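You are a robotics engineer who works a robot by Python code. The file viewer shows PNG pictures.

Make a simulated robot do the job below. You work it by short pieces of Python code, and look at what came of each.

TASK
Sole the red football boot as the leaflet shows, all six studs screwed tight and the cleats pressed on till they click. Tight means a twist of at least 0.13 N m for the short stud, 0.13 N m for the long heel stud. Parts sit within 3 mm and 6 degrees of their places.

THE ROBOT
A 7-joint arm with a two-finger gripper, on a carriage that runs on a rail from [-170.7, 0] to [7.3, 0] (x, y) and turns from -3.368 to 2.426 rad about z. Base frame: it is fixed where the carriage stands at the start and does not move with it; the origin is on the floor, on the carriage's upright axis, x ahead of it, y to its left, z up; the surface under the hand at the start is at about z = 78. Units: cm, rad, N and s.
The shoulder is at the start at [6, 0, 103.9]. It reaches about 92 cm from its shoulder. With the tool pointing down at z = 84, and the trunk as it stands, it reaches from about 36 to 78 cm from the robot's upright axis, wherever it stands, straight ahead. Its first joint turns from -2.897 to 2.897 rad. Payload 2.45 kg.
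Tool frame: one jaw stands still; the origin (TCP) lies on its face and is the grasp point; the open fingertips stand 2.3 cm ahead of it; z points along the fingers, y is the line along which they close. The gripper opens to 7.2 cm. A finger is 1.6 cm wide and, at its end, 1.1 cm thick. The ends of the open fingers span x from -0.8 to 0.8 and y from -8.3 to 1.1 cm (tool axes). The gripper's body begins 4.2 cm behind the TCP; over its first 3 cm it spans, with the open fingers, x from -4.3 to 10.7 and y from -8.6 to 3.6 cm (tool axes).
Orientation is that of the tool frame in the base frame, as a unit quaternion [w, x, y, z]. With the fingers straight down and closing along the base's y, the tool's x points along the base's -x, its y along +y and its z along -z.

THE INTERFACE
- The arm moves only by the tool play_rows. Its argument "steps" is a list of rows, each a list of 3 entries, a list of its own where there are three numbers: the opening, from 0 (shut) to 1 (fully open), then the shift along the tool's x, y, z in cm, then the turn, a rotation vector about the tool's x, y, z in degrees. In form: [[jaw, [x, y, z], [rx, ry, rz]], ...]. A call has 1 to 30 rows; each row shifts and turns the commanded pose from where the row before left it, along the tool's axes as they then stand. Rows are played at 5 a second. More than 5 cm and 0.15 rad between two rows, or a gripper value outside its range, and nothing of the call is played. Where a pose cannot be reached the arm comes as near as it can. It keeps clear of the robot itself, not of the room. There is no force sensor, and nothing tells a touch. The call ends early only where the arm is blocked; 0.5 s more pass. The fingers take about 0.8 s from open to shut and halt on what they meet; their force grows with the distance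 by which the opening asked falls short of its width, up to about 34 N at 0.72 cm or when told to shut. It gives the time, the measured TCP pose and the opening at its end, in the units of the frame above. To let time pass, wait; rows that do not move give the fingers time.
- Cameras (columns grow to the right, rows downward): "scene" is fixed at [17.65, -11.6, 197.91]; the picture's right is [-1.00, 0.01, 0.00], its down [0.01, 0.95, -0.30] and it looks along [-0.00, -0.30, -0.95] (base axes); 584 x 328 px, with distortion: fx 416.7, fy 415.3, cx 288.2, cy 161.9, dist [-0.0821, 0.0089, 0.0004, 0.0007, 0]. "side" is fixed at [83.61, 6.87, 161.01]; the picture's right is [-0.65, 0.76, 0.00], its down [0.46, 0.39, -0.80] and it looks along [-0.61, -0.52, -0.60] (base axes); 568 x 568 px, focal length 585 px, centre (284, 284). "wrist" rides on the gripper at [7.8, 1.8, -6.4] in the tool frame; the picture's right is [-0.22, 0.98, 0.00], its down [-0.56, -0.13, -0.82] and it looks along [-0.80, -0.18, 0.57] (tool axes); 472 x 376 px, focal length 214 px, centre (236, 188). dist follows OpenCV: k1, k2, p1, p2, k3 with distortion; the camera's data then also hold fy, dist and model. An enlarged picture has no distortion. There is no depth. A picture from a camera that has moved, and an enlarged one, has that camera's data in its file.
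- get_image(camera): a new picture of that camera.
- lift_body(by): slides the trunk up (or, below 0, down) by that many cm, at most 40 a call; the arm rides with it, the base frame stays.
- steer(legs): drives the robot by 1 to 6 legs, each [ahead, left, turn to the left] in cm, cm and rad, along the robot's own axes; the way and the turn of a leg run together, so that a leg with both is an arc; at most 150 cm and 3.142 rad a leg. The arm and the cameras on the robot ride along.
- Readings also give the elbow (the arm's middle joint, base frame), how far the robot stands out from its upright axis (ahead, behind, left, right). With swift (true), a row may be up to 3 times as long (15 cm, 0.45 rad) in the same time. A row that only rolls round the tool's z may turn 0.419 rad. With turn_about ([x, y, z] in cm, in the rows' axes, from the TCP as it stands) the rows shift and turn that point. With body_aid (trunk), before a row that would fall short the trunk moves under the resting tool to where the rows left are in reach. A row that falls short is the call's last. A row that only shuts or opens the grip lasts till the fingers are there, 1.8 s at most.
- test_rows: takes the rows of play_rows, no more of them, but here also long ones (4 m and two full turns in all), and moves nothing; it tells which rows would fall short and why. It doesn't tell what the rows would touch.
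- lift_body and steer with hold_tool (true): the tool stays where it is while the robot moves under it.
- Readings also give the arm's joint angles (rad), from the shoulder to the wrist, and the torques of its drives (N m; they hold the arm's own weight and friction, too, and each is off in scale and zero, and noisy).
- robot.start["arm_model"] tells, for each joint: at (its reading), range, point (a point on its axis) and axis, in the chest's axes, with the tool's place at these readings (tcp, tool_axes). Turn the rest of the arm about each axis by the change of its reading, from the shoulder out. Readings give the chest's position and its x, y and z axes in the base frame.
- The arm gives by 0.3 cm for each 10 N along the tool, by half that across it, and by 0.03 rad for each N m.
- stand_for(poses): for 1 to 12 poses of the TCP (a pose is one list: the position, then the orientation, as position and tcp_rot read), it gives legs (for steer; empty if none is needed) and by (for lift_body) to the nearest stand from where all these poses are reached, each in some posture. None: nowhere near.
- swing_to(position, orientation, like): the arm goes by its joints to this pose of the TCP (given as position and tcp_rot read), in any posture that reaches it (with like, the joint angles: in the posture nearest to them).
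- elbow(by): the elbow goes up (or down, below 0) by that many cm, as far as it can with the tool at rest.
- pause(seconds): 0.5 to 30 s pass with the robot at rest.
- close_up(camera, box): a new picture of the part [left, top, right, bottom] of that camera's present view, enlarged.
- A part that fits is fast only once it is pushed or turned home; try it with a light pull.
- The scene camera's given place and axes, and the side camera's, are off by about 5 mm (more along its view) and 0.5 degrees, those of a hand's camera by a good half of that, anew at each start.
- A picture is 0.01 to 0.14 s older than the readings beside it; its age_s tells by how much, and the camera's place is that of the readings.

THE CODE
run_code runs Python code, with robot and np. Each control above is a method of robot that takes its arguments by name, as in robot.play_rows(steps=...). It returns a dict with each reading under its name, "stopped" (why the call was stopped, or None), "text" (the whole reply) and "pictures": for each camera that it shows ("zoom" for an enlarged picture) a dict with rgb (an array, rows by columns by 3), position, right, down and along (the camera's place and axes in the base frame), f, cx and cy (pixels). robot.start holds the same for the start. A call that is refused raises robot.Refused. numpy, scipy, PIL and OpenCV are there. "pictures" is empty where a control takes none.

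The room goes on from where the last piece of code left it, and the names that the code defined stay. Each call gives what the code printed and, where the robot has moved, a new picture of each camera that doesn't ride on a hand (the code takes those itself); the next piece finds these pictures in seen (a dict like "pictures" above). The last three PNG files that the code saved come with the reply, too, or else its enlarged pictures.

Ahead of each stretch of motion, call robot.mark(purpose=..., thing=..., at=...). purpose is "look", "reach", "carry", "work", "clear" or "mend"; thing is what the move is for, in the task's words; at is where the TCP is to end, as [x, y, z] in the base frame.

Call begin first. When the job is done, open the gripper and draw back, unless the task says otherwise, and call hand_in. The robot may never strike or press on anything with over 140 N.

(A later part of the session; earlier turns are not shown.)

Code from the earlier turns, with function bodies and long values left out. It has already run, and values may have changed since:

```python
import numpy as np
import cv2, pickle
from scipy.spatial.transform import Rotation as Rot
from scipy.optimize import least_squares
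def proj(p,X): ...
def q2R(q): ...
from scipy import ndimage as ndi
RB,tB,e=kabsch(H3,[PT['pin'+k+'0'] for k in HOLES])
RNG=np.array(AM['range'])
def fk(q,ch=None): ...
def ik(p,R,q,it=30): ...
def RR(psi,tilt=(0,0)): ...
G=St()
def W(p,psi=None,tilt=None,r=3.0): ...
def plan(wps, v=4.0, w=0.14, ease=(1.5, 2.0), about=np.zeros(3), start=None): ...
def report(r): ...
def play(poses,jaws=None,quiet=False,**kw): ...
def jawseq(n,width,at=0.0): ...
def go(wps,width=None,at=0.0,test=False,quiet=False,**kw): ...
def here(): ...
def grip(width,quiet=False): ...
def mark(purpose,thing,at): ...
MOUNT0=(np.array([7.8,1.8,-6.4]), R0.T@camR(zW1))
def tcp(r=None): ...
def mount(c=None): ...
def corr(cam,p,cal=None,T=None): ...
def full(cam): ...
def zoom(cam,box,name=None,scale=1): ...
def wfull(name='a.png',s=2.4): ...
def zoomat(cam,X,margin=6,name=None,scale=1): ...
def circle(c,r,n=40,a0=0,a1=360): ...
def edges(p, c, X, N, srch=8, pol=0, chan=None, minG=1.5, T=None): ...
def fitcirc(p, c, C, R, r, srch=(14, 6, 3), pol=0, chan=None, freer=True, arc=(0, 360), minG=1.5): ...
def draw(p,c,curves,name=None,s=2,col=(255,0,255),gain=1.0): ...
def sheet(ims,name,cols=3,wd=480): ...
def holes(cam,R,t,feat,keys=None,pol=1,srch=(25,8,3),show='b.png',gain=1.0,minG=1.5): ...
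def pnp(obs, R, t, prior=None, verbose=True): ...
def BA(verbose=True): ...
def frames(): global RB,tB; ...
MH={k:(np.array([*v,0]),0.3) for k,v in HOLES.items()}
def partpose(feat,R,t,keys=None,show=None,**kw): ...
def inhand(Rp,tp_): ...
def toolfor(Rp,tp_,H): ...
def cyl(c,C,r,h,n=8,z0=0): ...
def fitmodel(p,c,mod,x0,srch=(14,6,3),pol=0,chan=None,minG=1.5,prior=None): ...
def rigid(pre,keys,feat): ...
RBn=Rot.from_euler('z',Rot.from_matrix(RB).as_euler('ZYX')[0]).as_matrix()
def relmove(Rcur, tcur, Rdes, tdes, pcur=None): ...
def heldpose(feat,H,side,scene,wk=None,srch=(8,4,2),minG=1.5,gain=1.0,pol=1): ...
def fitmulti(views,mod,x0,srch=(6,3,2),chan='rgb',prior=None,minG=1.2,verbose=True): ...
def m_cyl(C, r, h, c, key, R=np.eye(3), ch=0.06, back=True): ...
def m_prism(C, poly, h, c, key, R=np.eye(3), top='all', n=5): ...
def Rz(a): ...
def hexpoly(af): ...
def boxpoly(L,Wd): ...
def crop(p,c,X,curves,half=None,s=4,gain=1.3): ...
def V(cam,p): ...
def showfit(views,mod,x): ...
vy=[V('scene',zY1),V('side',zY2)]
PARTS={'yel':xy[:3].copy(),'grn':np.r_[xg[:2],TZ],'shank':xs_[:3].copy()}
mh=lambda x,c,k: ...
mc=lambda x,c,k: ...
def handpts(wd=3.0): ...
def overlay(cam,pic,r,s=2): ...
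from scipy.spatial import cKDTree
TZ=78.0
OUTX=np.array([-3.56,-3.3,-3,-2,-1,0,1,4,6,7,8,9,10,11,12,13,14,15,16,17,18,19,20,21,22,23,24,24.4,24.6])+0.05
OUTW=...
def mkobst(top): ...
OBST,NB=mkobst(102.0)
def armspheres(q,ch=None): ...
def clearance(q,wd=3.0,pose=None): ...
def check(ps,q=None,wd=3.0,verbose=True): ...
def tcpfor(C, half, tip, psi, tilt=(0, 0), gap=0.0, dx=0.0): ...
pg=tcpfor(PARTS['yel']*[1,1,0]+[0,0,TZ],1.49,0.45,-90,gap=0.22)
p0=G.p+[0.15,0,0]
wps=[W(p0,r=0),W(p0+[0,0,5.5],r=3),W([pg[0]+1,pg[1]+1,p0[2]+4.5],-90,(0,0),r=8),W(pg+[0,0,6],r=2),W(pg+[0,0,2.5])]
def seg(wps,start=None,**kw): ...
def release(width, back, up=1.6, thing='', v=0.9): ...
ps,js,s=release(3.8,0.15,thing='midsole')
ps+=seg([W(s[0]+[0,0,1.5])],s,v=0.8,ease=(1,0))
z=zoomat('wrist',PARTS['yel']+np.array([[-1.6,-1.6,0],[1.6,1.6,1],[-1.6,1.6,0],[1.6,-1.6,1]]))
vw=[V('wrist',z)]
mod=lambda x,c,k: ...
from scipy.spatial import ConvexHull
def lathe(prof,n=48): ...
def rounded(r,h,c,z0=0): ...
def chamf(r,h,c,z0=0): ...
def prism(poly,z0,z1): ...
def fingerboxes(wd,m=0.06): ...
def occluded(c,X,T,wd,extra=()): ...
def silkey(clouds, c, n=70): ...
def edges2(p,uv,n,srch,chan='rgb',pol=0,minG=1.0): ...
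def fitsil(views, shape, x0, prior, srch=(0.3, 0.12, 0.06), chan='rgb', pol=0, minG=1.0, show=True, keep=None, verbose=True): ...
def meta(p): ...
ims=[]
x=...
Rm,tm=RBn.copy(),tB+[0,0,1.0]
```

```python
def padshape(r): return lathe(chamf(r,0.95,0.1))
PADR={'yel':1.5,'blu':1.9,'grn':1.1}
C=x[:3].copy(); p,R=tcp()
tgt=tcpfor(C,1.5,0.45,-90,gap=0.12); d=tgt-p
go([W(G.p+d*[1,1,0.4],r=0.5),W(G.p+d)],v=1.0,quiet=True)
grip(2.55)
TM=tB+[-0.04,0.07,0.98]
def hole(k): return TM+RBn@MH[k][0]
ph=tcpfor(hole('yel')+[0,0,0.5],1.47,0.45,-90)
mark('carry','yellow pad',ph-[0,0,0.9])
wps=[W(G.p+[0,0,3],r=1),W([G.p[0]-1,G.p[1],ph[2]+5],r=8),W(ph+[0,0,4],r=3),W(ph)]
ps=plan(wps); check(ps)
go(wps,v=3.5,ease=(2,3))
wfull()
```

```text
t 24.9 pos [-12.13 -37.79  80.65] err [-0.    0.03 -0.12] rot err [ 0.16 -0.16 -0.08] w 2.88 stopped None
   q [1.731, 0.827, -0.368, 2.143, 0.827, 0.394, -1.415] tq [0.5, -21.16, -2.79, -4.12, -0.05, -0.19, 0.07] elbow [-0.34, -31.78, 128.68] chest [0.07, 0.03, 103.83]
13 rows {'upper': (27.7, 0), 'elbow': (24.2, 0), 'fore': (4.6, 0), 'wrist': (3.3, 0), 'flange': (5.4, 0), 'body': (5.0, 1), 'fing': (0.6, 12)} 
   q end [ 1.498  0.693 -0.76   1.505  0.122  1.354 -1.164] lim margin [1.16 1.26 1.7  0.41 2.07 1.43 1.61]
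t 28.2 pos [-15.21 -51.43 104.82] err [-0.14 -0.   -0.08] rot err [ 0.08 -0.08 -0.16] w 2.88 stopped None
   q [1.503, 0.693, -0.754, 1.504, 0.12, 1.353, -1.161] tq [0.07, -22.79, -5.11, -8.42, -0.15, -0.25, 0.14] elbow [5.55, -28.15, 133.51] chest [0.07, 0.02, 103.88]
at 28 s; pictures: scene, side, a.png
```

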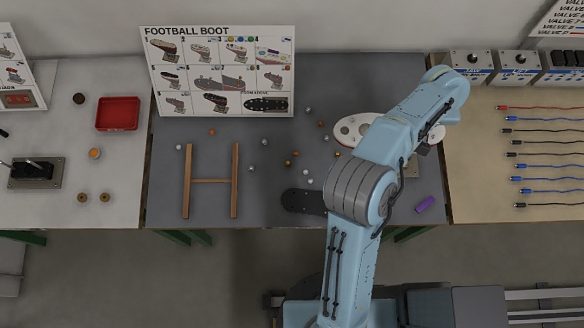

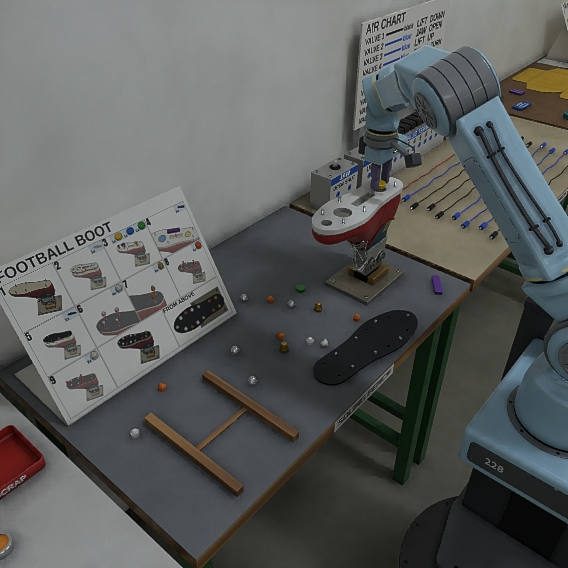

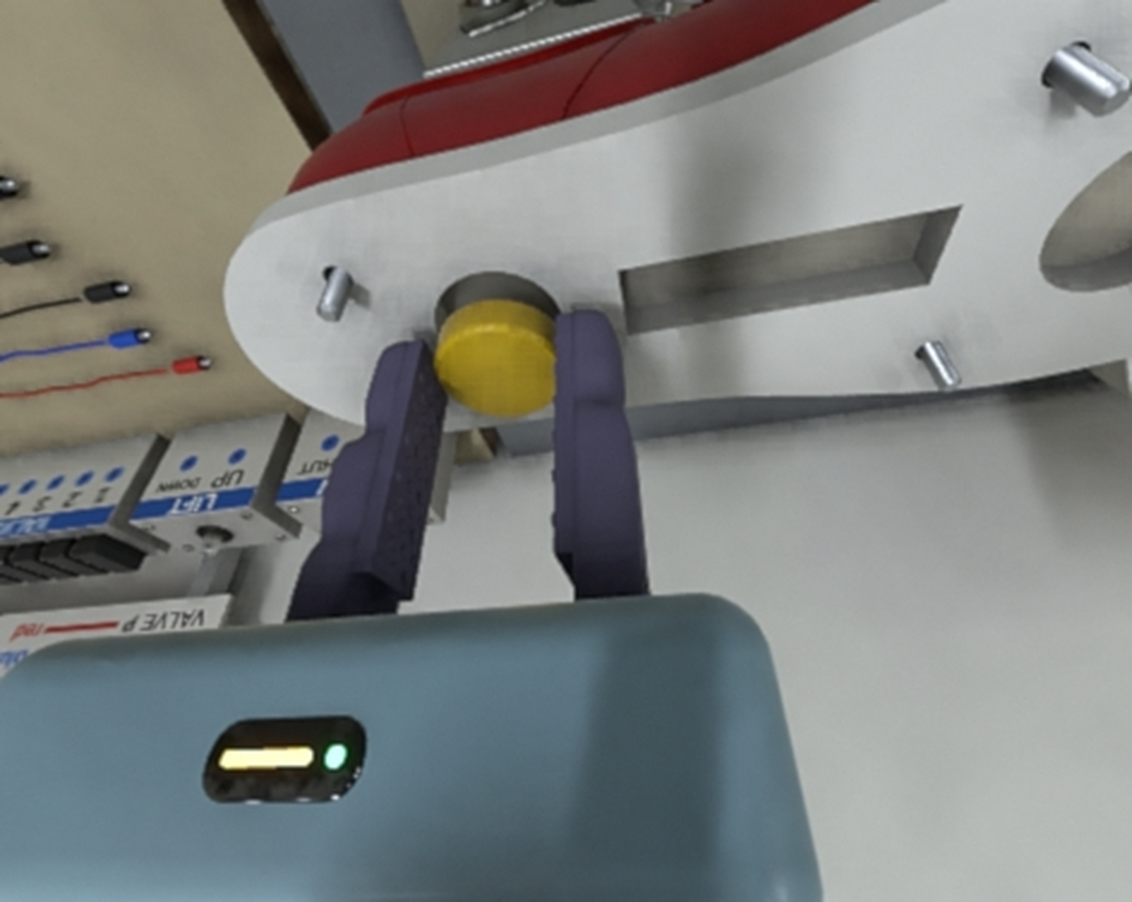

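```python
def wtiles():
    return [V('wrist',zoom('wrist',[157*i,125*j,157*i+158,125*j+126])) for j in range(2) for i in range(3)]
def lineedge(a,b,n,nrm):
    X=np.linspace(a,b,n); d=np.array(b,float)-a; return X,np.tile(nrm,(n,1)).astype(float)
def fitedges(views,X,N,R,t,prior,srch=(0.3,0.1,0.04),pol=1,chan=(1/3,1/3,1/3),occ=None,minG=1.0,name=None,gain=1.0):
    # X,N: model edge points and in-plane normals (pointing to the brighter side if pol=1)
    x=np.zeros(6);prior=np.array(prior,float);cen=X.mean(0)
    def pose(y):
        R1=Rot.from_rotvec(y[3:]).as_matrix()@R; return R1,t+y[:3]+R@cen-R1@cen
    for s in srch:
        R1,t1=pose(x); Xw=X@R1.T+t1; Nw=N@R1.T; Tw=np.cross(Nw,R1[:,2]); D=[]
        for p,c in views:
            uv=proj(c,Xw); dep=(Xw-c['position'])@c['along']; H_,W_=p['rgb'].shape[:2]
            m=(dep>1)&(uv[:,0]>4)&(uv[:,1]>4)&(uv[:,0]<W_-4)&(uv[:,1]<H_-4)
            if occ is not None: m&=~occluded(c,Xw,*occ)
            if m.sum()<1: continue
            tt=proj(c,Xw[m]+0.01*Tw[m])-uv[m]; n=np.c_[tt[:,1],-tt[:,0]]; n/=np.linalg.norm(n,axis=1)[:,None]; n*=np.sign(((proj(c,Xw[m]+0.01*Nw[m])-uv[m])*n).sum(1))[:,None]
            e,ok=edges2(p,uv[m],n,max(1.75,s*c['f']/np.median(dep[m])),chan,pol,minG); idx=np.where(m)[0][ok]
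            if len(idx): D.append((p,c,idx,e[ok],n[ok]))
        def f(y):
            R1,t1=pose(y); return np.concatenate([((proj(c,X[i]@R1.T+t1)-e)*n).sum(1) for p,c,i,e,n in D]+[y/prior*0.5])
        so=least_squares(f,x,loss='cauchy',f_scale=max(0.4,s*8),x_scale=[1,1,1,.05,.05,.05]); x=so.x
    R1,t1=pose(x); print('  edges',x[:3],np.degrees(x[3:]),'med',round(float(np.median(np.abs(so.fun))),2),len(so.fun)-6)
    if name:
        used={id(d[0]):d[2] for d in D}
        sheet([draw(p,c,[X[used[id(p)]]@R1.T+t1] if id(p) in used else [],s=1,gain=gain) for p,c in views],name,cols=3,wd=472)
    return R1,t1
def midedges(keys=('yel','blu','grn','slot')):
    L=[circle(MH[k][0],MH[k][1],48) for k in keys if k!='slot']
    if 'slot' in keys:
        L+=[lineedge([6.2,.94,0],[12.4,.94,0],20,[0,1,0]),lineedge([6.2,-.94,0],[12.4,-.94,0],20,[0,-1,0]),lineedge([5.95,-.7,0],[5.95,.7,0],8,[-1,0,0]),lineedge([12.65,-.7,0],[12.65,.7,0],8,[1,0,0])]
    return np.vstack([a for a,b in L]),np.vstack([b for a,b in L])
def occ_now(extra=()): return (tcp(),G.last['width'],extra)
def heldfit(cloud,C0,R0_=np.eye(3),rot=False,side=False,**kw):
    P=cloud@R0_.T+C0; z=zoomat('wrist',P[::7],5); views=[(z,corr('wrist',z),occ_now())]
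    if rot: sh=lambda x:[cloud@(Rot.from_rotvec(x[3:]).as_matrix()@R0_).T+x[:3]]; x0=[*C0,0,0,0]; pr=[.3,.3,.3,.05,.05,.001 if rot==2 else .05]
    else: sh=lambda x:[cloud@R0_.T+x[:3]]; x0=C0; pr=[.3,.3,.3]
    return fitsil(views,sh,x0,pr,**kw)
ims=[]; p,R=tcp()
xp=heldfit(padshape(1.5),p+R@[0,-1.45,2.7]); xp2=heldfit(padshape(1.5),xp,rot=2); sheet(ims,'b.png',cols=2)
lo=R.T@(xp-p); print('pad in tool',lo)
wt=wtiles(); X,N=midedges()
Rm,tm=fitedges(wt,X,N,RBn,TM,[.3,.3,.3,.005,.005,.005],occ=occ_now([(lo+[-1.55,-1.55,-1],lo+[1.55,1.55,0])]),name='a.png')
print(tm, 'pad-hole',Rm.T@(xp-tm)-MH['yel'][0],Rm.T@(xp2[:3]-tm)-MH['yel'][0])
```

```text
fit [-16.668 -51.637 102.148] med 0.06 [(43, 70)]
  fit [-16.663 -51.632 102.152   0.001  -0.002   0.   ] med 0.07 [(43, 70)]
pad in tool [-0.215 -1.461  2.67 ]
  edges [-0.19  -0.025 -0.036] [-0.316  0.118 -0.222] med 0.12 82
[-19.725 -51.408 101.638] pad-hole [ 0.057 -0.224  0.515] [ 0.061 -0.219  0.52 ]
at 28 s; pictures: b.png, a.png
```

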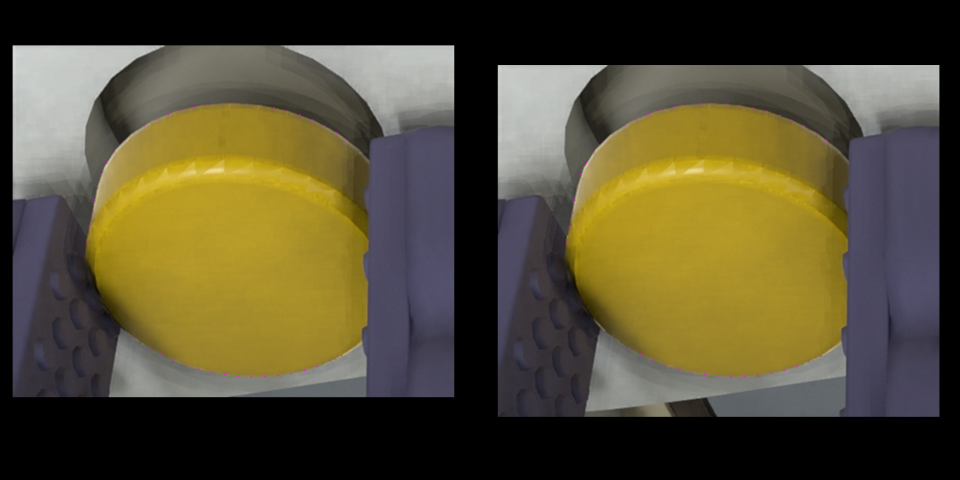

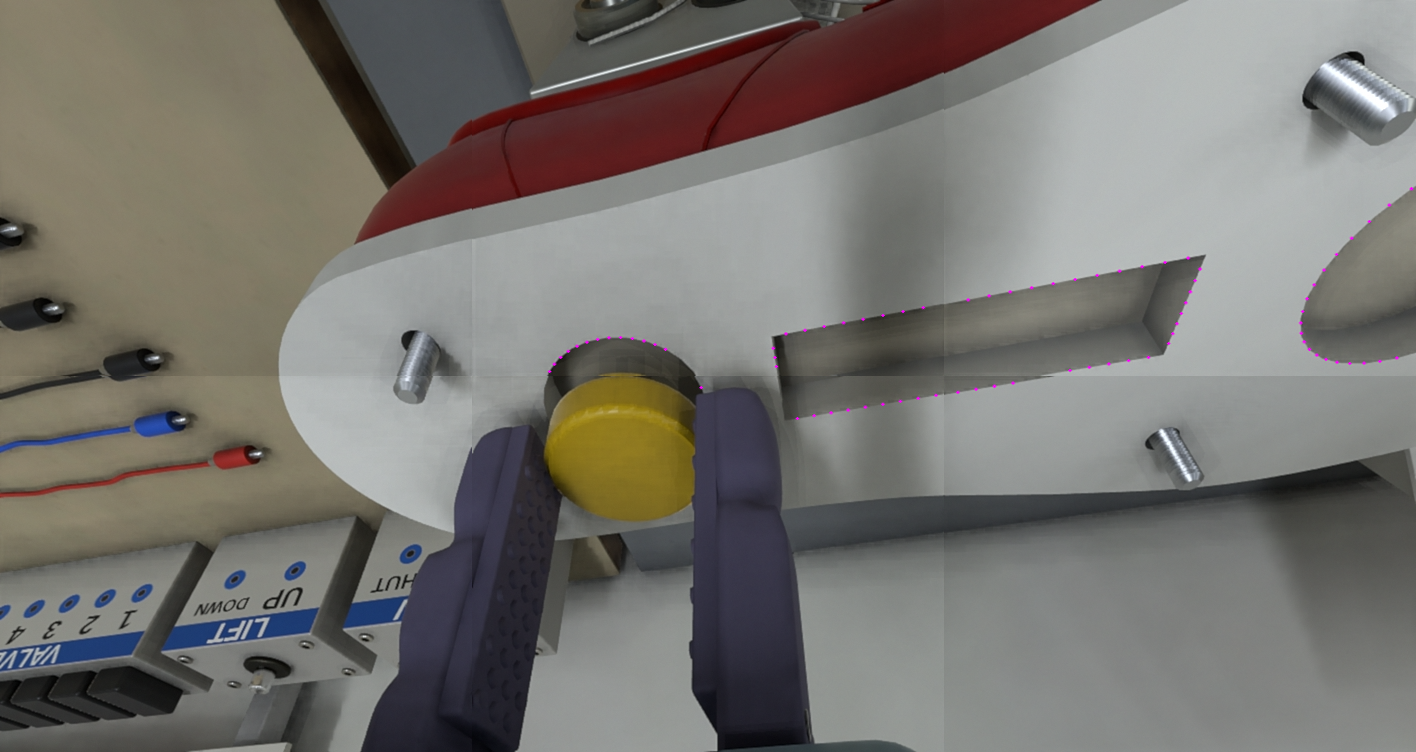

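```python
def padoffset(key,lo,keys=('yel','blu','grn','slot'),name=None):
    p,R=tcp(); C=p+R@lo[1]; r=PADR[key]
    lo_=lo[1]; wt=wtiles(); X,N=midedges(keys)
    Rm,tm=fitedges(wt,X,N,RBn,TM,[.3,.3,.3,.005,.005,.005],occ=occ_now([(lo_+[-r-.1,-r-.1,-1.05-lo[2]],lo_+[r+.1,r+.1,0.05+lo[2]])]),name=name)
    o=Rm.T@(C-tm)-MH[key][0]; print('pad-hole',o); return o
LO=(None,lo,0)
go([W(G.p+[-0.05,0.2,-0.4])],v=0.4)
o=padoffset('yel',LO,name='a.png')
```

```text
t 29.1 pos [-15.06 -51.08 104.33] err [ 0.06  0.15 -0.17] rot err [ 0.08 -0.08 -0.16] w 2.88 stopped None
   q [1.503, 0.693, -0.754, 1.52, 0.129, 1.337, -1.162] tq [0.97, -22.73, -4.76, -8.59, -0.1, -0.24, 0.04] elbow [5.55, -28.15, 133.51] chest [0.07, 0.03, 103.88]
  edges [ 0.02   0.101 -0.099] [-0.1    0.175 -0.255] med 0.07 65
pad-hole [-0.002 -0.003  0.079]
at 29 s; pictures: scene, side, a.png
```

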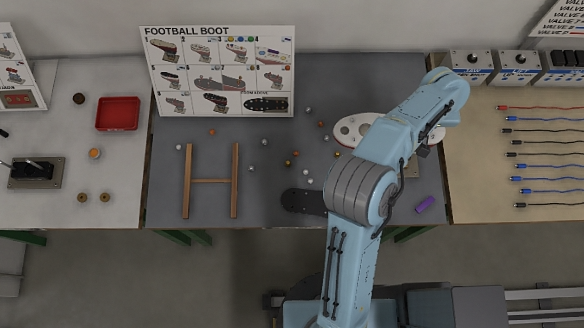

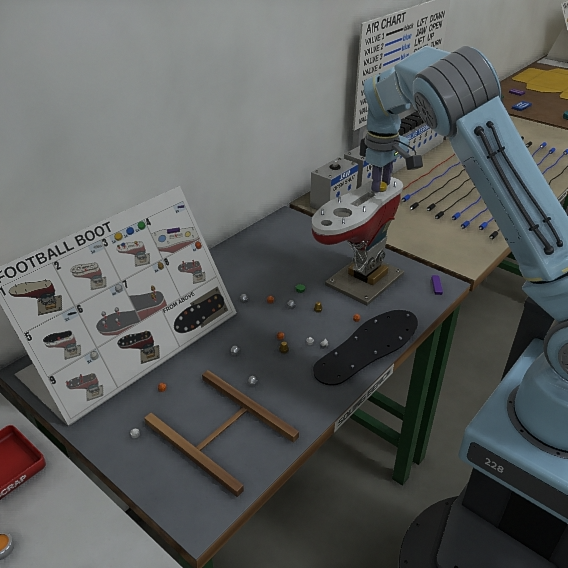

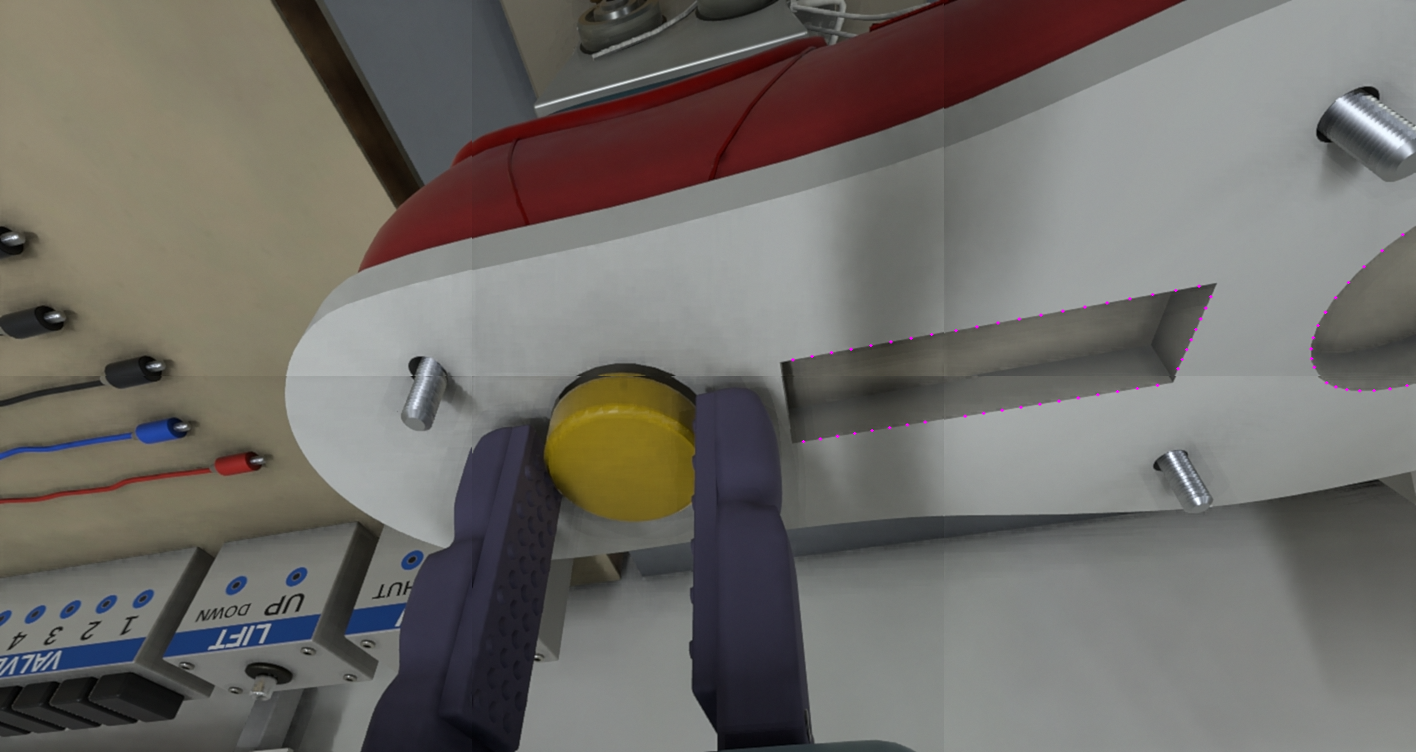

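```python
go([W(G.p+[0,0,-0.40])],v=0.4,quiet=True)
ps,js,s=release(3.5,0.12,thing='yellow pad'); play(ps,js)
z=zoom('wrist',[120,70,300,215],'a.png',2)
for p,psi,t,r in G.log:
    pf,Rf,_,_=fk(np.array(r['joint angles'])); print(np.round(p,2),'fk-cmd',np.round(pf-p,2),np.round(np.degrees(Rot.from_matrix(Rf@RR(psi,t).T).as_rotvec()),2),'read-cmd',np.round(r['position']-p,2),r['chest position'])
```

```text
t 30.8 pos [-15.05 -51.28 104.11] err [-0.05 -0.05  0.01] rot err [ 0.   -0.16 -0.16] w 3.5 stopped None
   q [1.501, 0.696, -0.752, 1.527, 0.136, 1.326, -1.161] tq [0.19, -22.59, -5.04, -8.41, -0.16, -0.29, 0.16] elbow [5.46, -28.4, 133.36] chest [0.08, 0.03, 103.88]
[ 55.37 -42.32  84.98] fk-cmd [ 0.11 -0.22 -0.  ] [ 0.11  0.2  -0.13] read-cmd [ 0.06 -0.08 -0.12] [0.01, -0.03, 103.92]
[ 55.14 -42.02  82.59] fk-cmd [ 0.13 -0.11 -0.02] [-0.02 -0.12 -0.08] read-cmd [ 0.1   0.   -0.02] [0.0, -0.02, 103.92]
[ 55.03 -42.06  81.31] fk-cmd [-0.06 -0.16 -0.07] [ 0.01  0.03 -0.11] read-cmd [ 0.03 -0.15  0.02] [0.0, -0.02, 103.92]
[ 55.03 -42.06  81.31] fk-cmd [-0.02 -0.11 -0.07] [ 0.01  0.03 -0.06] read-cmd [ 0.03 -0.14  0.03] [0.0, -0.02, 103.92]
[ 55.03 -42.06  86.31] fk-cmd [ 0.09 -0.1  -0.02] [ 0.13 -0.08 -0.13] read-cmd [ 0.08 -0.15 -0.03] [0.0, -0.02, 103.87]
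[ -4.83 -51.38 109.62] fk-cmd [-0.04 -0.03  0.07] [-0.08  0.23 -0.03] read-cmd [-0.06 -0.08  0.04] [-0.02, -0.02, 103.79]
[ -4.81 -51.49 105.67] fk-cmd [-0.04 -0.06  0.08] [-0.11 -0.17 -0.2 ] read-cmd [-0.05 -0.06  0.05] [-0.01, -0.02, 103.78]
[ -4.87 -51.45 104.67] fk-cmd [-0.12 -0.01 -0.04] [-0.01  0.16 -0.17] read-cmd [-0.06 -0.06  0.12] [-0.05, 0.02, 104.02]
[ -4.85 -51.46 102.95] fk-cmd [-0.05 -0.05  0.06] [-0.03  0.14 -0.18] read-cmd [-0.07 -0.01  0.15] [-0.05, 0.05, 104.03]
[ -4.7  -51.46 104.45] fk-cmd [-0.06 -0.01 -0.03] [-0.06  0.15 -0.17] read-cmd [-0.01  0.02 -0.04] [-0.05, 0.03, 104.02]
[-12.01 -37.98  82.75] fk-cmd [-0.   -0.09  0.01] [ 0.22 -0.25 -0.04] read-cmd [-0.01 -0.28 -0.04] [0.07, 0.02, 103.83]
[-12.13 -37.82  80.77] fk-cmd [-0.1   0.04  0.  ] [ 0.13 -0.12 -0.01] read-cmd [-0.    0.02 -0.11] [0.06, 0.03, 103.83]
[-12.13 -37.82  80.77] fk-cmd [-0.01  0.01 -0.02] [ 0.12 -0.2   0.06] read-cmd [-0.    0.03 -0.12] [0.07, 0.03, 103.83]
[-15.07 -51.43 104.9 ] fk-cmd [-0.07 -0.01 -0.05] [ 0.01 -0.08 -0.1 ] read-cmd [-0.14 -0.   -0.08] [0.07, 0.02, 103.88]
[-15.12 -51.23 104.5 ] fk-cmd [-0.09  0.08 -0.09] [ 0.06 -0.12 -0.2 ] read-cmd [ 0.06  0.15 -0.17] [0.07, 0.03, 103.88]
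[-15.12 -51.23 104.1 ] fk-cmd [-0.04  0.06 -0.  ] [ 0.03 -0.16 -0.15] read-cmd [ 0.05 -0.04 -0.02] [0.07, 0.03, 103.88]
[-15.   -51.23 104.1 ] fk-cmd [-0.08  0.07 -0.06] [ 0.07 -0.12 -0.08] read-cmd [-0.05 -0.05  0.01] [0.08, 0.03, 103.88]
at 31 s; pictures: scene, side, a.png
```

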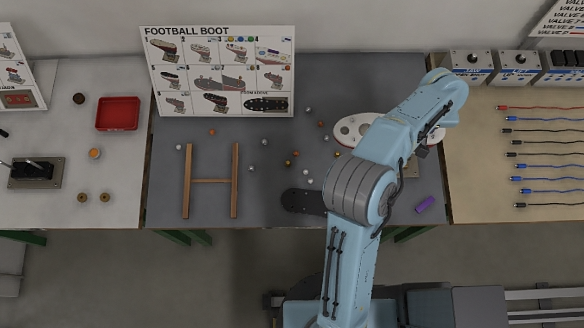

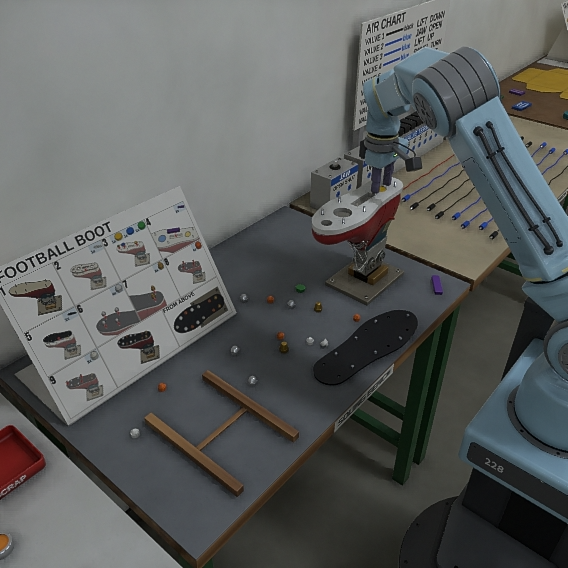

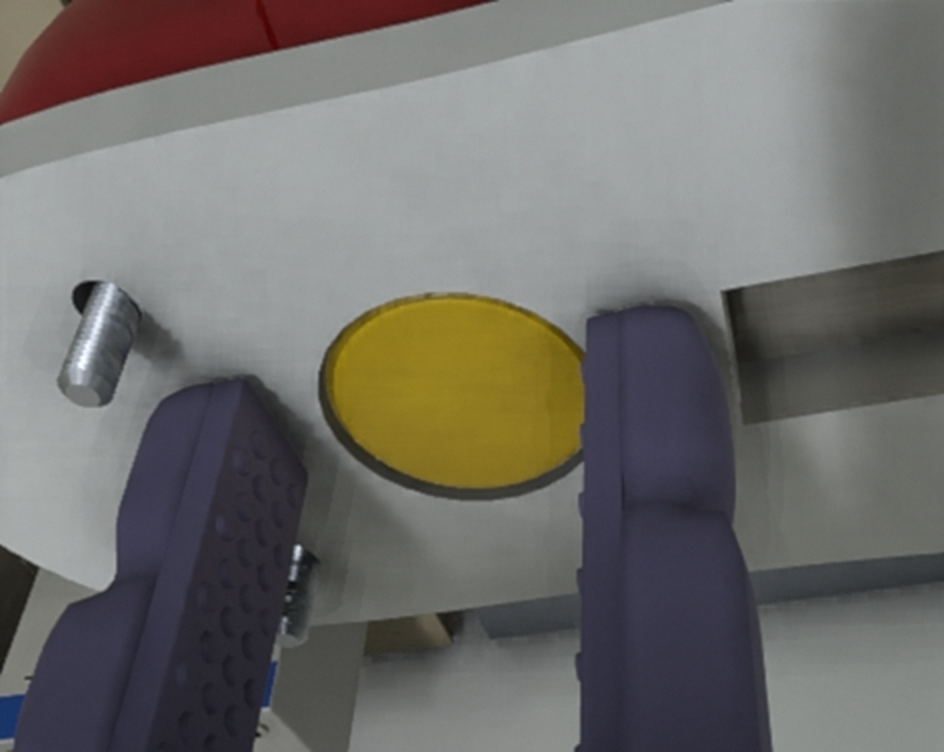

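```python
def tcp(r=None,meas=False):
    rr=r or G.last; pf,Rf,_,_=fk(np.array(rr['joint angles'])); Rr=q2R(rr['tcp_rot'])
    R=Rr@Rot.from_rotvec(0.5*Rot.from_matrix(Rr.T@Rf).as_rotvec()).as_matrix()
    if meas or r is not None: return 0.35*np.array(rr['position'])+0.65*pf,R
    return G.p.copy(),R
def tiltvec(az,ang):
    # hand leans toward azimuth az by ang degrees
    a=np.radians(az); return ang*np.array([-np.sin(a),np.cos(a)])
def ikgo(q,a,b,n=12):
    for s in np.linspace(0,1,n)[1:]:
        q=ik(a[0]+(b[0]-a[0])*s,RR(a[1]+(b[1]-a[1])*s,np.array(a[2])+(np.array(b[2])-a[2])*s),q,it=8)
    return q
qn=np.array(G.last['joint angles'])
via=(np.array([14,-52,108.]),-90,np.zeros(2)); qv=ikgo(qn,here(),via)
C=PARTS['grn']*[1,1,0]+[0,0,TZ]
for az in (0,-15,-30,-45,-60,-75,-90):
    for ang in (15,22,30):
        psi=az-180   # camera on the side the hand leans to
        for psi in (az-180,az):
            tl=tiltvec(az,ang); p=tcpfor(C,1.1,0.6,psi,tl); q=ikgo(qv,via,(p,psi,tl)); cl=clearance(q)
            if psi==az: print(az,ang,psi,np.round(q,2),{k:round(float(v),1) for k,v in cl.items() if v<8})
            else: print('      alt',psi,np.round(q[6],2),round(cl['body'],1))
```

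```text
alt -180 0.6 2.2
0 15 0 [ 1.39  1.06 -0.37  1.46 -0.1   0.76 -1.85] {'fore': -2.7, 'wrist': -1.1, 'flange': 0.1, 'body': 0.4, 'fing': 1.6}
      alt -180 0.68 3.0
0 22 0 [ 1.31  1.09 -0.45  1.46 -0.18  0.76 -1.74] {'fore': -1.1, 'wrist': 0.0, 'flange': 1.1, 'body': 0.4, 'fing': 1.6}
      alt -180 0.78 1.6
0 30 0 [ 1.22  1.14 -0.53  1.45 -0.27  0.78 -1.62] {'fore': 1.3, 'wrist': 1.8, 'flange': 2.7, 'body': 0.5, 'fing': 1.7}
      alt -195 0.82 3.5
-15 15 -15 [ 1.37  1.1  -0.42  1.39 -0.07  0.89 -1.68] {'fore': -1.9, 'wrist': 0.2, 'flange': 1.2, 'body': 0.1, 'fing': 2.1}
      alt -195 0.89 3.4
-15 22 -15 [ 1.3   1.14 -0.48  1.36 -0.16  0.95 -1.6 ] {'fore': -0.2, 'wrist': 1.8, 'flange': 2.6, 'body': 0.1, 'fing': 2.1}
      alt -195 0.97 1.6
-15 30 -15 [ 1.24  1.19 -0.55  1.31 -0.26  1.03 -1.53] {'fore': 2.0, 'wrist': 3.8, 'flange': 4.3, 'body': 0.1, 'fing': 2.2}
      alt -210 1.02 3.6
-30 15 -30 [ 1.36  1.13 -0.47  1.32 -0.03  1.03 -1.52] {'fore': -1.3, 'wrist': 1.4, 'flange': 2.2, 'body': 0.1, 'fing': 2.6}
      alt -210 1.08 3.4
-30 22 -30 [ 1.31  1.18 -0.51  1.25 -0.14  1.14 -1.47] {'fore': 0.2, 'wrist': 3.3, 'flange': 3.8, 'body': 0.1, 'fing': 2.6}
      alt -210 1.14 1.6
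-30 30 -30 [ 1.27  1.24 -0.56  1.17 -0.26  1.27 -1.44] {'fore': 2.1, 'wrist': 5.6, 'flange': 5.7, 'body': 0.1, 'fing': 2.7}
      alt -225 1.22 3.6
-45 15 -45 [ 1.36  1.17 -0.51  1.25  0.01  1.16 -1.36] {'fore': -1.0, 'wrist': 2.4, 'flange': 3.1, 'body': 0.0, 'fing': 2.9}
      alt -225 1.26 3.4
-45 22 -45 [ 1.34  1.23 -0.54  1.15 -0.11  1.31 -1.34] {'fore': 0.3, 'wrist': 4.6, 'flange': 4.7, 'body': 0.1, 'fing': 3.0}
      alt -225 1.29 1.6
-45 30 -45 [ 1.32  1.3  -0.57  1.03 -0.26  1.51 -1.35] {'fore': 1.4, 'wrist': 5.0, 'flange': 6.2, 'body': 0.2, 'fing': 3.0}
      alt -240 1.4 3.8
-60 15 -60 [ 1.37  1.2  -0.55  1.19  0.05  1.28 -1.19] {'fore': -1.1, 'wrist': 3.1, 'flange': 3.5, 'body': 0.1, 'fing': 3.3}
      alt -240 1.43 3.4
-60 22 -60 [ 1.37  1.27 -0.57  1.06 -0.08  1.47 -1.2 ] {'fore': -0.3, 'wrist': 5.5, 'flange': 5.0, 'body': 0.3, 'fing': 3.3}
      alt -240 1.43 1.6
-60 30 -60 [ 1.38  1.35 -0.58  0.88 -0.25  1.72 -1.24] {'elbow': 6.9, 'fore': -0.0, 'wrist': 5.4, 'flange': 6.4, 'body': 0.3, 'fing': 3.3}
      alt -255 1.58 3.7
-75 15 -75 [ 1.38  1.23 -0.58  1.13  0.11  1.38 -1.02] {'fore': -1.2, 'wrist': 3.6, 'flange': 3.7, 'body': 0.6, 'fing': 2.8}
      alt -255 1.59 3.4
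-75 22 -75 [ 1.4   1.3  -0.59  0.98 -0.04  1.61 -1.05] {'fore': -1.0, 'wrist': 6.1, 'flange': 5.2, 'body': 0.9, 'fing': 2.8}
      alt -255 1.57 1.6
-75 30 -75 [ 1.44  1.4  -0.59  0.76 -0.24  1.91 -1.12] {'elbow': 4.4, 'fore': -1.9, 'wrist': 7.1, 'flange': 6.4, 'body': 1.0, 'fing': 2.8}
      alt -270 1.76 3.0
-90 15 -90 [ 1.39  1.25 -0.62  1.1   0.17  1.46 -0.85] {'fore': -1.5, 'wrist': 3.8, 'flange': 3.8, 'body': 2.3, 'fing': 2.3}
      alt -270 1.75 3.4
-90 22 -90 [ 1.43  1.32 -0.61  0.92  0.02  1.7  -0.88] {'elbow': 6.8, 'fore': -1.9, 'wrist': 6.2, 'flange': 5.2, 'body': 1.9, 'fing': 2.3}
      alt -270 1.72 1.6
-90 30 -90 [ 1.5   1.43 -0.59  0.67 -0.19  2.04 -0.97] {'upper': 6.0, 'elbow': 2.6, 'fore': -3.6, 'flange': 6.4, 'body': 1.5, 'fing': 2.3}
at 31 s; pictures: none, as the robot has not moved
```

```python
def ik3(p,R,q,q3,it=25):
    q=np.array(q,float); idx=[0,1,3,4,5,6]
    for _ in range(it):
        q[2]+=np.clip(q3-q[2],-0.15,0.15)
        pp,RR_,pts,axs=fk(q); e=np.r_[(p-pp)/30,Rot.from_matrix(R@RR_.T).as_rotvec()]
        if np.linalg.norm(e)<1e-4 and q[2]==q3: return q
        J=np.vstack([np.cross(axs,pp-pts).T/30,axs.T])[:,idx]; dq=np.linalg.solve(J.T@J+1e-4*np.eye(6),J.T@e); q[idx]+=dq*min(1,0.3/np.abs(dq).max())
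    return q if np.linalg.norm(e)<2e-3 else None
def armmin(cl): return min(v for k,v in cl.items() if k not in('fing','body'))
qs=np.array([1.25,1.1,-0.5,1.4,-0.1,0.9,0.8])
for ch in ([0,0,103.9],[7.3,0,103.9],[7.3,0,110.5]):
    CH=np.array(ch); print('chest',ch)
    for nm in ('grn','s2','g1','o1','s1','o3'):
        C=PARTS[nm]*[1,1,0]+[0,0,TZ]; line=nm
        for q3 in (-0.5,-1.0,-1.5):
            for ang in (0,10,20,30):
                best=(-99,0)
                for az in ((0,) if ang==0 else (60,30,0,-30,-60)):
                    tl=tiltvec(az,ang); psi=az-180; p=tcpfor(C,0.8,0.5,psi,tl); q=ik3(p,RR(psi,tl),qs,q3)
                    if q is None: continue
                    m=armmin(clearance(q))
                    if m>best[0]: best=(m,az)
                line+=' %d:%.1f@%d'%(ang,*best)
            line+=' |'
        print(line)
CH=np.array([0,0,103.9])
```

```text
chest [0, 0, 103.9]
grn 0:-3.0@0 10:-1.9@-60 20:-0.3@-30 30:1.7@0 | 0:-3.5@0 10:-1.4@-30 20:1.0@-30 30:3.3@-30 | 0:-3.1@0 10:-0.8@-30 20:1.7@-30 30:3.9@-30 |
s2 0:-2.1@0 10:0.5@-30 20:3.2@-30 30:6.2@0 | 0:-1.9@0 10:1.1@-30 20:4.5@-30 30:5.9@0 | 0:-1.8@0 10:1.2@-60 20:4.5@-30 30:6.0@0 |
g1 0:-4.8@0 10:-4.4@-30 20:-1.3@-30 30:2.0@-30 | 0:-4.9@0 10:-4.5@0 20:-1.3@-60 30:2.0@-30 | 0:-4.7@0 10:-4.5@-30 20:-1.2@-60 30:2.1@-30 |
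o1 0:1.1@0 10:3.3@0 20:4.6@30 30:5.8@30 | 0:2.2@0 10:4.7@0 20:4.5@30 30:5.8@30 | 0:2.7@0 10:5.1@-30 20:4.6@30 30:5.8@30 |
s1 0:1.5@0 10:1.8@60 20:2.6@60 30:3.4@60 | 0:1.5@0 10:1.8@60 20:2.6@60 30:3.4@60 | 0:1.5@0 10:1.8@60 20:2.6@60 30:3.4@60 |
o3 0:-4.5@0 10:-1.2@60 20:2.2@60 30:5.0@60 | 0:-4.4@0 10:-1.3@60 20:1.9@60 30:5.0@60 | 0:-4.4@0 10:-1.3@60 20:1.9@60 30:5.0@60 |
chest [7.3, 0, 103.9]
grn 0:-3.1@0 10:-1.6@-30 20:0.3@-30 30:2.4@0 | 0:-3.0@0 10:-0.7@-30 20:1.8@-30 30:4.3@-30 | 0:-2.5@0 10:-0.2@-30 20:2.4@-30 30:4.9@-30 |
s2 0:-1.8@0 10:1.0@-30 20:3.9@-30 30:6.2@0 | 0:-1.9@0 10:1.2@-60 20:4.5@-30 30:5.9@0 | 0:-1.7@0 10:1.3@-60 20:4.6@-30 30:6.1@0 |
g1 0:-4.7@0 10:-4.5@-30 20:-1.4@-30 30:2.1@-30 | 0:-4.8@0 10:-4.5@0 20:-1.3@-60 30:2.0@-60 | 0:-4.9@0 10:-4.3@-30 20:-1.1@-30 30:2.3@-60 |
o1 0:1.7@0 10:4.1@0 20:4.6@30 30:5.8@30 | 0:2.8@0 10:5.2@-30 20:4.5@30 30:5.8@30 | 0:3.2@0 10:5.2@-30 20:4.7@30 30:5.8@30 |
s1 0:1.5@0 10:1.8@60 20:2.6@60 30:3.4@60 | 0:1.5@0 10:1.8@60 20:2.6@60 30:3.4@60 | 0:1.5@0 10:1.8@60 20:2.6@60 30:3.4@60 |
o3 0:-4.4@0 10:-1.3@60 20:2.2@60 30:5.0@60 | 0:-4.5@0 10:-1.3@60 20:2.0@60 30:5.0@60 | 0:-4.4@0 10:-1.3@60 20:2.0@60 30:5.0@60 |
chest [7.3, 0, 110.5]
grn 0:-2.6@0 10:-1.2@-30 20:0.7@-30 30:2.6@0 | 0:-2.8@0 10:-0.6@-30 20:1.8@-30 30:4.1@-30 | 0:-2.7@0 10:-0.4@-30 20:2.2@-30 30:4.5@-30 |
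s2 0:-1.9@0 10:1.2@-30 20:4.1@-30 30:6.2@0 | 0:-1.8@0 10:1.2@-60 20:4.5@-30 30:5.9@0 | 0:-1.7@0 10:1.2@-60 20:4.5@-30 30:6.1@0 |
g1 0:-4.7@0 10:-4.5@-30 20:-1.4@-30 30:2.1@-30 | 0:-4.8@0 10:-4.6@0 20:-1.3@-60 30:2.0@-60 | 0:-4.9@0 10:-4.4@-30 20:-1.2@-30 30:2.2@-60 |
o1 0:2.0@0 10:4.3@0 20:4.6@30 30:5.8@30 | 0:2.9@0 10:5.2@-30 20:4.5@30 30:5.8@30 | 0:3.2@0 10:5.2@-30 20:4.6@30 30:5.8@30 |
s1 0:1.5@0 10:1.8@60 20:2.6@60 30:3.4@60 | 0:1.5@0 10:1.8@60 20:2.6@60 30:3.4@60 | 0:1.5@0 10:1.8@60 20:2.6@60 30:3.4@60 |
o3 0:-4.5@0 10:-1.3@60 20:2.4@60 30:5.0@60 | 0:-4.5@0 10:-1.3@60 20:2.0@60 30:5.0@60 | 0:-4.4@0 10:-1.3@60 20:1.9@60 30:3.6@60 |
at 31 s; pictures: none, as the robot has not moved
```

```python
def handpts(wd=3.0):
    P=[]
    def box(x,y,z,st=1.0):
        return np.stack(np.meshgrid(*[np.linspace(a,b,max(2,int((b-a)/st)+1)) for a,b in (x,y,z)]),-1).reshape(-1,3)
    P+=[box((-2.6,2.6),(-8.6,3.6),(-8.2,-4.2)),box((-4.3,-2.6),(-2,2),(-8.2,-4.2)),box((3,8),(0.5,2.5),(-10.5,-8))]
    P.append(box((-1.65,1.65),(-1.65,1.65),(-3.1,0.1),0.6)@MOUNT0[1].T+MOUNT0[0])
    n=sum(len(a) for a in P)
    P+=[box((-.8,.8),(0,1.1),(1.5,2.3),.3),box((-.8,.8),(-wd-1.1,-wd),(1.5,2.3),.3),box((-.8,.8),(0,1.42),(-4.2,1.3),.45),box((-.8,.8),(-wd-1.42,-wd),(-4.2,1.3),.45)]
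    return np.vstack(P),n
z=zoom('side',[345,115,440,210]); c=corr('side',z); p,R=tcp(); P,n=handpts(3.5)
cube=np.array([[a,b,d] for a in(-1.65,1.65) for b in (-1.65,1.65) for d in (-3.1,0.1)])@MOUNT0[1].T+MOUNT0[0]
im=draw(z,c,[np.linspace(cube[i],cube[j],12)@R.T+p for i in range(8) for j in range(i) if bin(i^j).count('1')==1]+[P[:n-216]@R.T+p],'a.png')
ONTABLE={'grn':(1.1,.95),'shank':(1.0,.9),'s1':(1,1.6),'s2':(1,1.6),'s3':(1,1.6),'s4':(1,1.6),'g1':(1,2.1),'g2':(1,2.1),'o1':(.75,1.4),'o2':(.75,1.4),'o3':(.75,1.4),'o4':(.75,1.4),'w1':(.75,1.4),'w2':(.75,1.4),'w3':(.9,1.7)}
def partclear(ps,wd,skip=()):
    P,n=handpts(wd); best={}
    for p,psi,t in ps:
        X=P@RR(psi,t).T+p
        for k,(r,h) in ONTABLE.items():
            if k in skip: continue
            d=np.hypot(np.maximum(np.hypot(*(X[:,:2]-PARTS[k][:2]).T)-r,0),np.maximum(X[:,2]-TZ-h,0)).min(); best[k]=min(best.get(k,99),d)
    print('   parts',{k:round(float(v),1) for k,v in best.items() if v<3})
def tiltgrasp(C,half,corner,az,ang,gap=0.0,inset=0.35,camlow=True):
    # the finger's lowest corner is 'corner' above C; the part's axis passes 'inset' inside that corner
    psi=az-180 if camlow else az; tl=tiltvec(az,ang); R=RR(psi,tl); u=np.array([np.cos(np.radians(az)),np.sin(np.radians(az)),0])
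    K=np.array(C,float)+[0,0,corner]+u*inset
    return K+R@[-0.78 if camlow else 0.78,half+gap,-2.3],psi,tl
C=PARTS['grn']*[1,1,0]+[0,0,TZ]
for az,ang in ((-20,30),(-30,30),(-40,30),(-30,27)):
    pg,psi,tl=tiltgrasp(C,1.1,0.3,az,ang,0.3); R=RR(psi,tl); pre=pg-R[:,2]*2.5
    wps=[W(G.p+[0,0,4.5],r=3),W([11,-60,109],psi+25,tl*0.7,r=8),W(pre+[8,-3,10],psi,tl,r=5),W(pre)]
    ps=plan(wps); print(az,ang); fine=plan(wps+[W(pg)],v=1.5,w=0.08); check(fine,wd=3.2); partclear(fine,3.2,['grn'])
```

```text
-20 30
44 rows {'upper': (18.7, 43), 'elbow': (14.9, 43), 'fore': (4.0, 43), 'wrist': (5.0, 37), 'flange': (6.0, 42), 'body': (0.2, 36), 'fing': (0.3, 0)} 
   q end [ 1.055  1.588 -1.364  1.139  0.532  1.507  0.996] lim margin [1.36 0.47 1.16 0.89 2.33 0.95 1.84]
   parts {'s1': 1.1, 's2': 2.5}
-30 30
46 rows {'upper': (17.2, 45), 'elbow': (12.9, 44), 'fore': (3.6, 45), 'wrist': (3.9, 37), 'flange': (5.8, 36), 'body': (0.2, 38), 'fing': (0.3, 0)} 
   q end [ 1.106  1.615 -1.409  1.046  0.488  1.68   1.094] lim margin [1.36 0.44 1.13 0.76 2.37 0.79 1.84]
   parts {'s1': 1.2, 's2': 2.2}
-40 30
48 rows {'upper': (14.9, 45), 'elbow': (10.7, 38), 'fore': (2.8, 47), 'wrist': (3.1, 38), 'flange': (5.2, 39), 'body': (0.2, 36), 'fing': (0.3, 0)} 
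   q end [ 1.16   1.635 -1.447  0.955  0.449  1.848  1.186] lim margin [1.36 0.42 1.11 0.63 2.41 0.59 1.82]
   parts {'s1': 3.0, 's2': 2.0}
-30 27
45 rows {'upper': (17.3, 44), 'elbow': (13.0, 44), 'fore': (2.9, 44), 'wrist': (4.8, 36), 'flange': (5.7, 43), 'body': (0.1, 34), 'fing': (0.3, 0)} 
   q end [ 1.104  1.599 -1.395  1.082  0.537  1.653  1.071] lim margin [1.36 0.46 1.14 0.82 2.33 0.82 1.84]
   parts {'s1': 1.8, 's2': 2.3}
at 31 s; pictures: a.png
```

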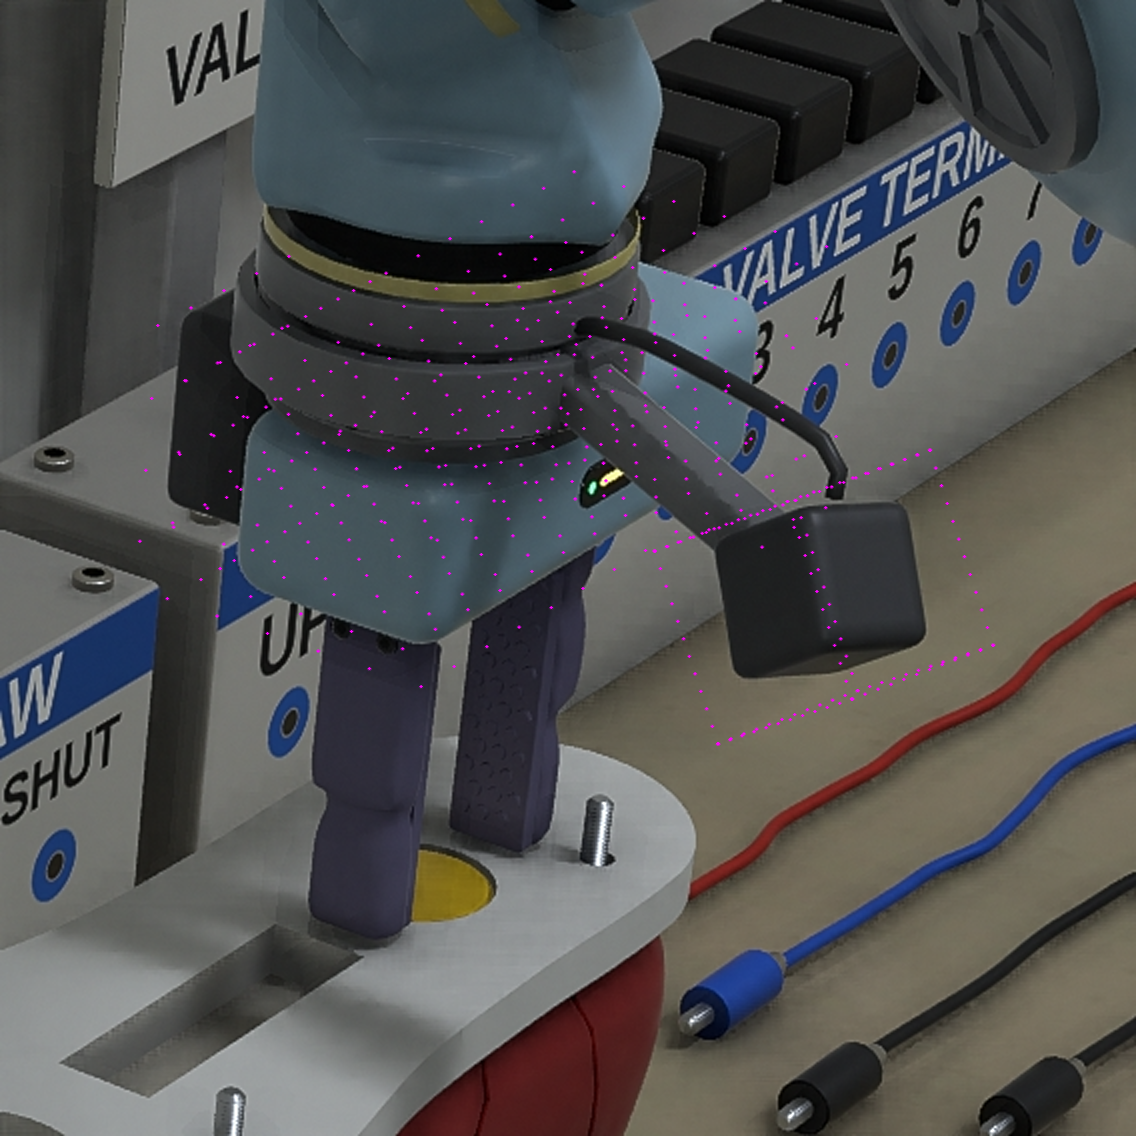

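```python
import functools
@functools.lru_cache(None)
def _hp(wd):
    P=[]
    def box(x,y,z,st=1.0):
        return np.stack(np.meshgrid(*[np.linspace(a,b,max(2,int((b-a)/st)+1)) for a,b in (x,y,z)]),-1).reshape(-1,3)
    P+=[box((-2.3,2.3),(-8.6,3.6),(-8.0,-4.2),1.2),box((-4.3,-2.6),(-1.8,1.8),(-8.2,-4.2),1.5),box((3,8),(0.5,2.5),(-10.5,-8),1.5)]
    P.append(box((-1.25,1.25),(-1.25,1.25),(-2.4,0.05),0.8)@MOUNT0[1].T+MOUNT0[0])
    n=sum(len(a) for a in P)
    P+=[box((-.8,.8),(0,1.1),(1.5,2.3),.35),box((-.8,.8),(-wd-1.1,-wd),(1.5,2.3),.35),box((-.8,.8),(0,1.42),(-4.2,1.3),.7),box((-.8,.8),(-wd-1.42,-wd),(-4.2,1.3),.7)]
    return np.vstack(P),n
def handpts(wd=3.0): return _hp(round(float(wd),1))
def handclear(ps,wd):
    P,n=handpts(wd); X=np.vstack([P[:n]@RR(psi,t).T+p for p,psi,t in ps]); 
    S=np.vstack([[p-RR(psi,t)[:,2]*k for k in (9,13,18.2)] for p,psi,t in ps]); rad=np.tile([3.8,4.2,5.5],len(ps))
    return min(OBST.query(X,distance_upper_bound=8)[0].min(),(OBST.query(S)[0]-rad).min(),8)
pg,psi,tl=tiltgrasp(C,1.1,0.3,-30,28,0.3); R=RR(psi,tl); pre=pg-R[:,2]*2.0
res=[]
for x1 in (6,9,12):
  for y1 in (-58,-62):
    for x2,y2,z2 in ((4,-2,6),(6,0,8),(6,-2,8),(8,0,10),(4,-3,12),(6,-2,14),(8,0,16)):
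        wps=[W(G.p+[0,0,4.5],r=3),W([x1,y1,109],psi+20,tl*0.7,r=7),W(pre+[x2,y2,z2],psi,tl,r=4),W(pre)]
        res.append((round(handclear(plan(wps,v=2,w=0.12),3.2),2),x1,y1,x2,y2,z2))
res.sort(reverse=True); print(res[:8])
_,x1,y1,x2,y2,z2=res[0]
wps=[W(G.p+[0,0,4.5],r=3),W([x1,y1,109],psi+20,tl*0.7,r=7),W(pre+[x2,y2,z2],psi,tl,r=4),W(pre)]
fine=plan(wps+[W(pg)],v=1.5,w=0.08); check(fine,wd=3.2); partclear(fine,3.2,['grn']); ps=go(wps,test=True)
```

```text
[(np.float64(2.63), 12, -62, 8, 0, 16), (np.float64(2.62), 12, -58, 8, 0, 16), (np.float64(2.62), 9, -58, 8, 0, 16), (np.float64(2.62), 9, -62, 8, 0, 16), (np.float64(2.62), 6, -58, 8, 0, 16), (np.float64(2.62), 6, -62, 8, 0, 16), (np.float64(2.25), 9, -58, 4, -3, 12), (np.float64(2.25), 6, -58, 4, -3, 12)]
46 rows {'upper': (17.3, 44), 'elbow': (13.0, 45), 'fore': (3.2, 45), 'wrist': (5.8, 43), 'flange': (5.9, 45), 'body': (2.6, 37), 'fing': (0.3, 0)} 
   q end [ 1.103  1.612 -1.416  1.07   0.532  1.673  1.069] lim margin [1.36 0.45 1.11 0.89 2.33 0.74 1.84]
   parts {'s1': 2.2, 's2': 2.2}
23 every row is in reach
at 31 s; pictures: scene, side
```

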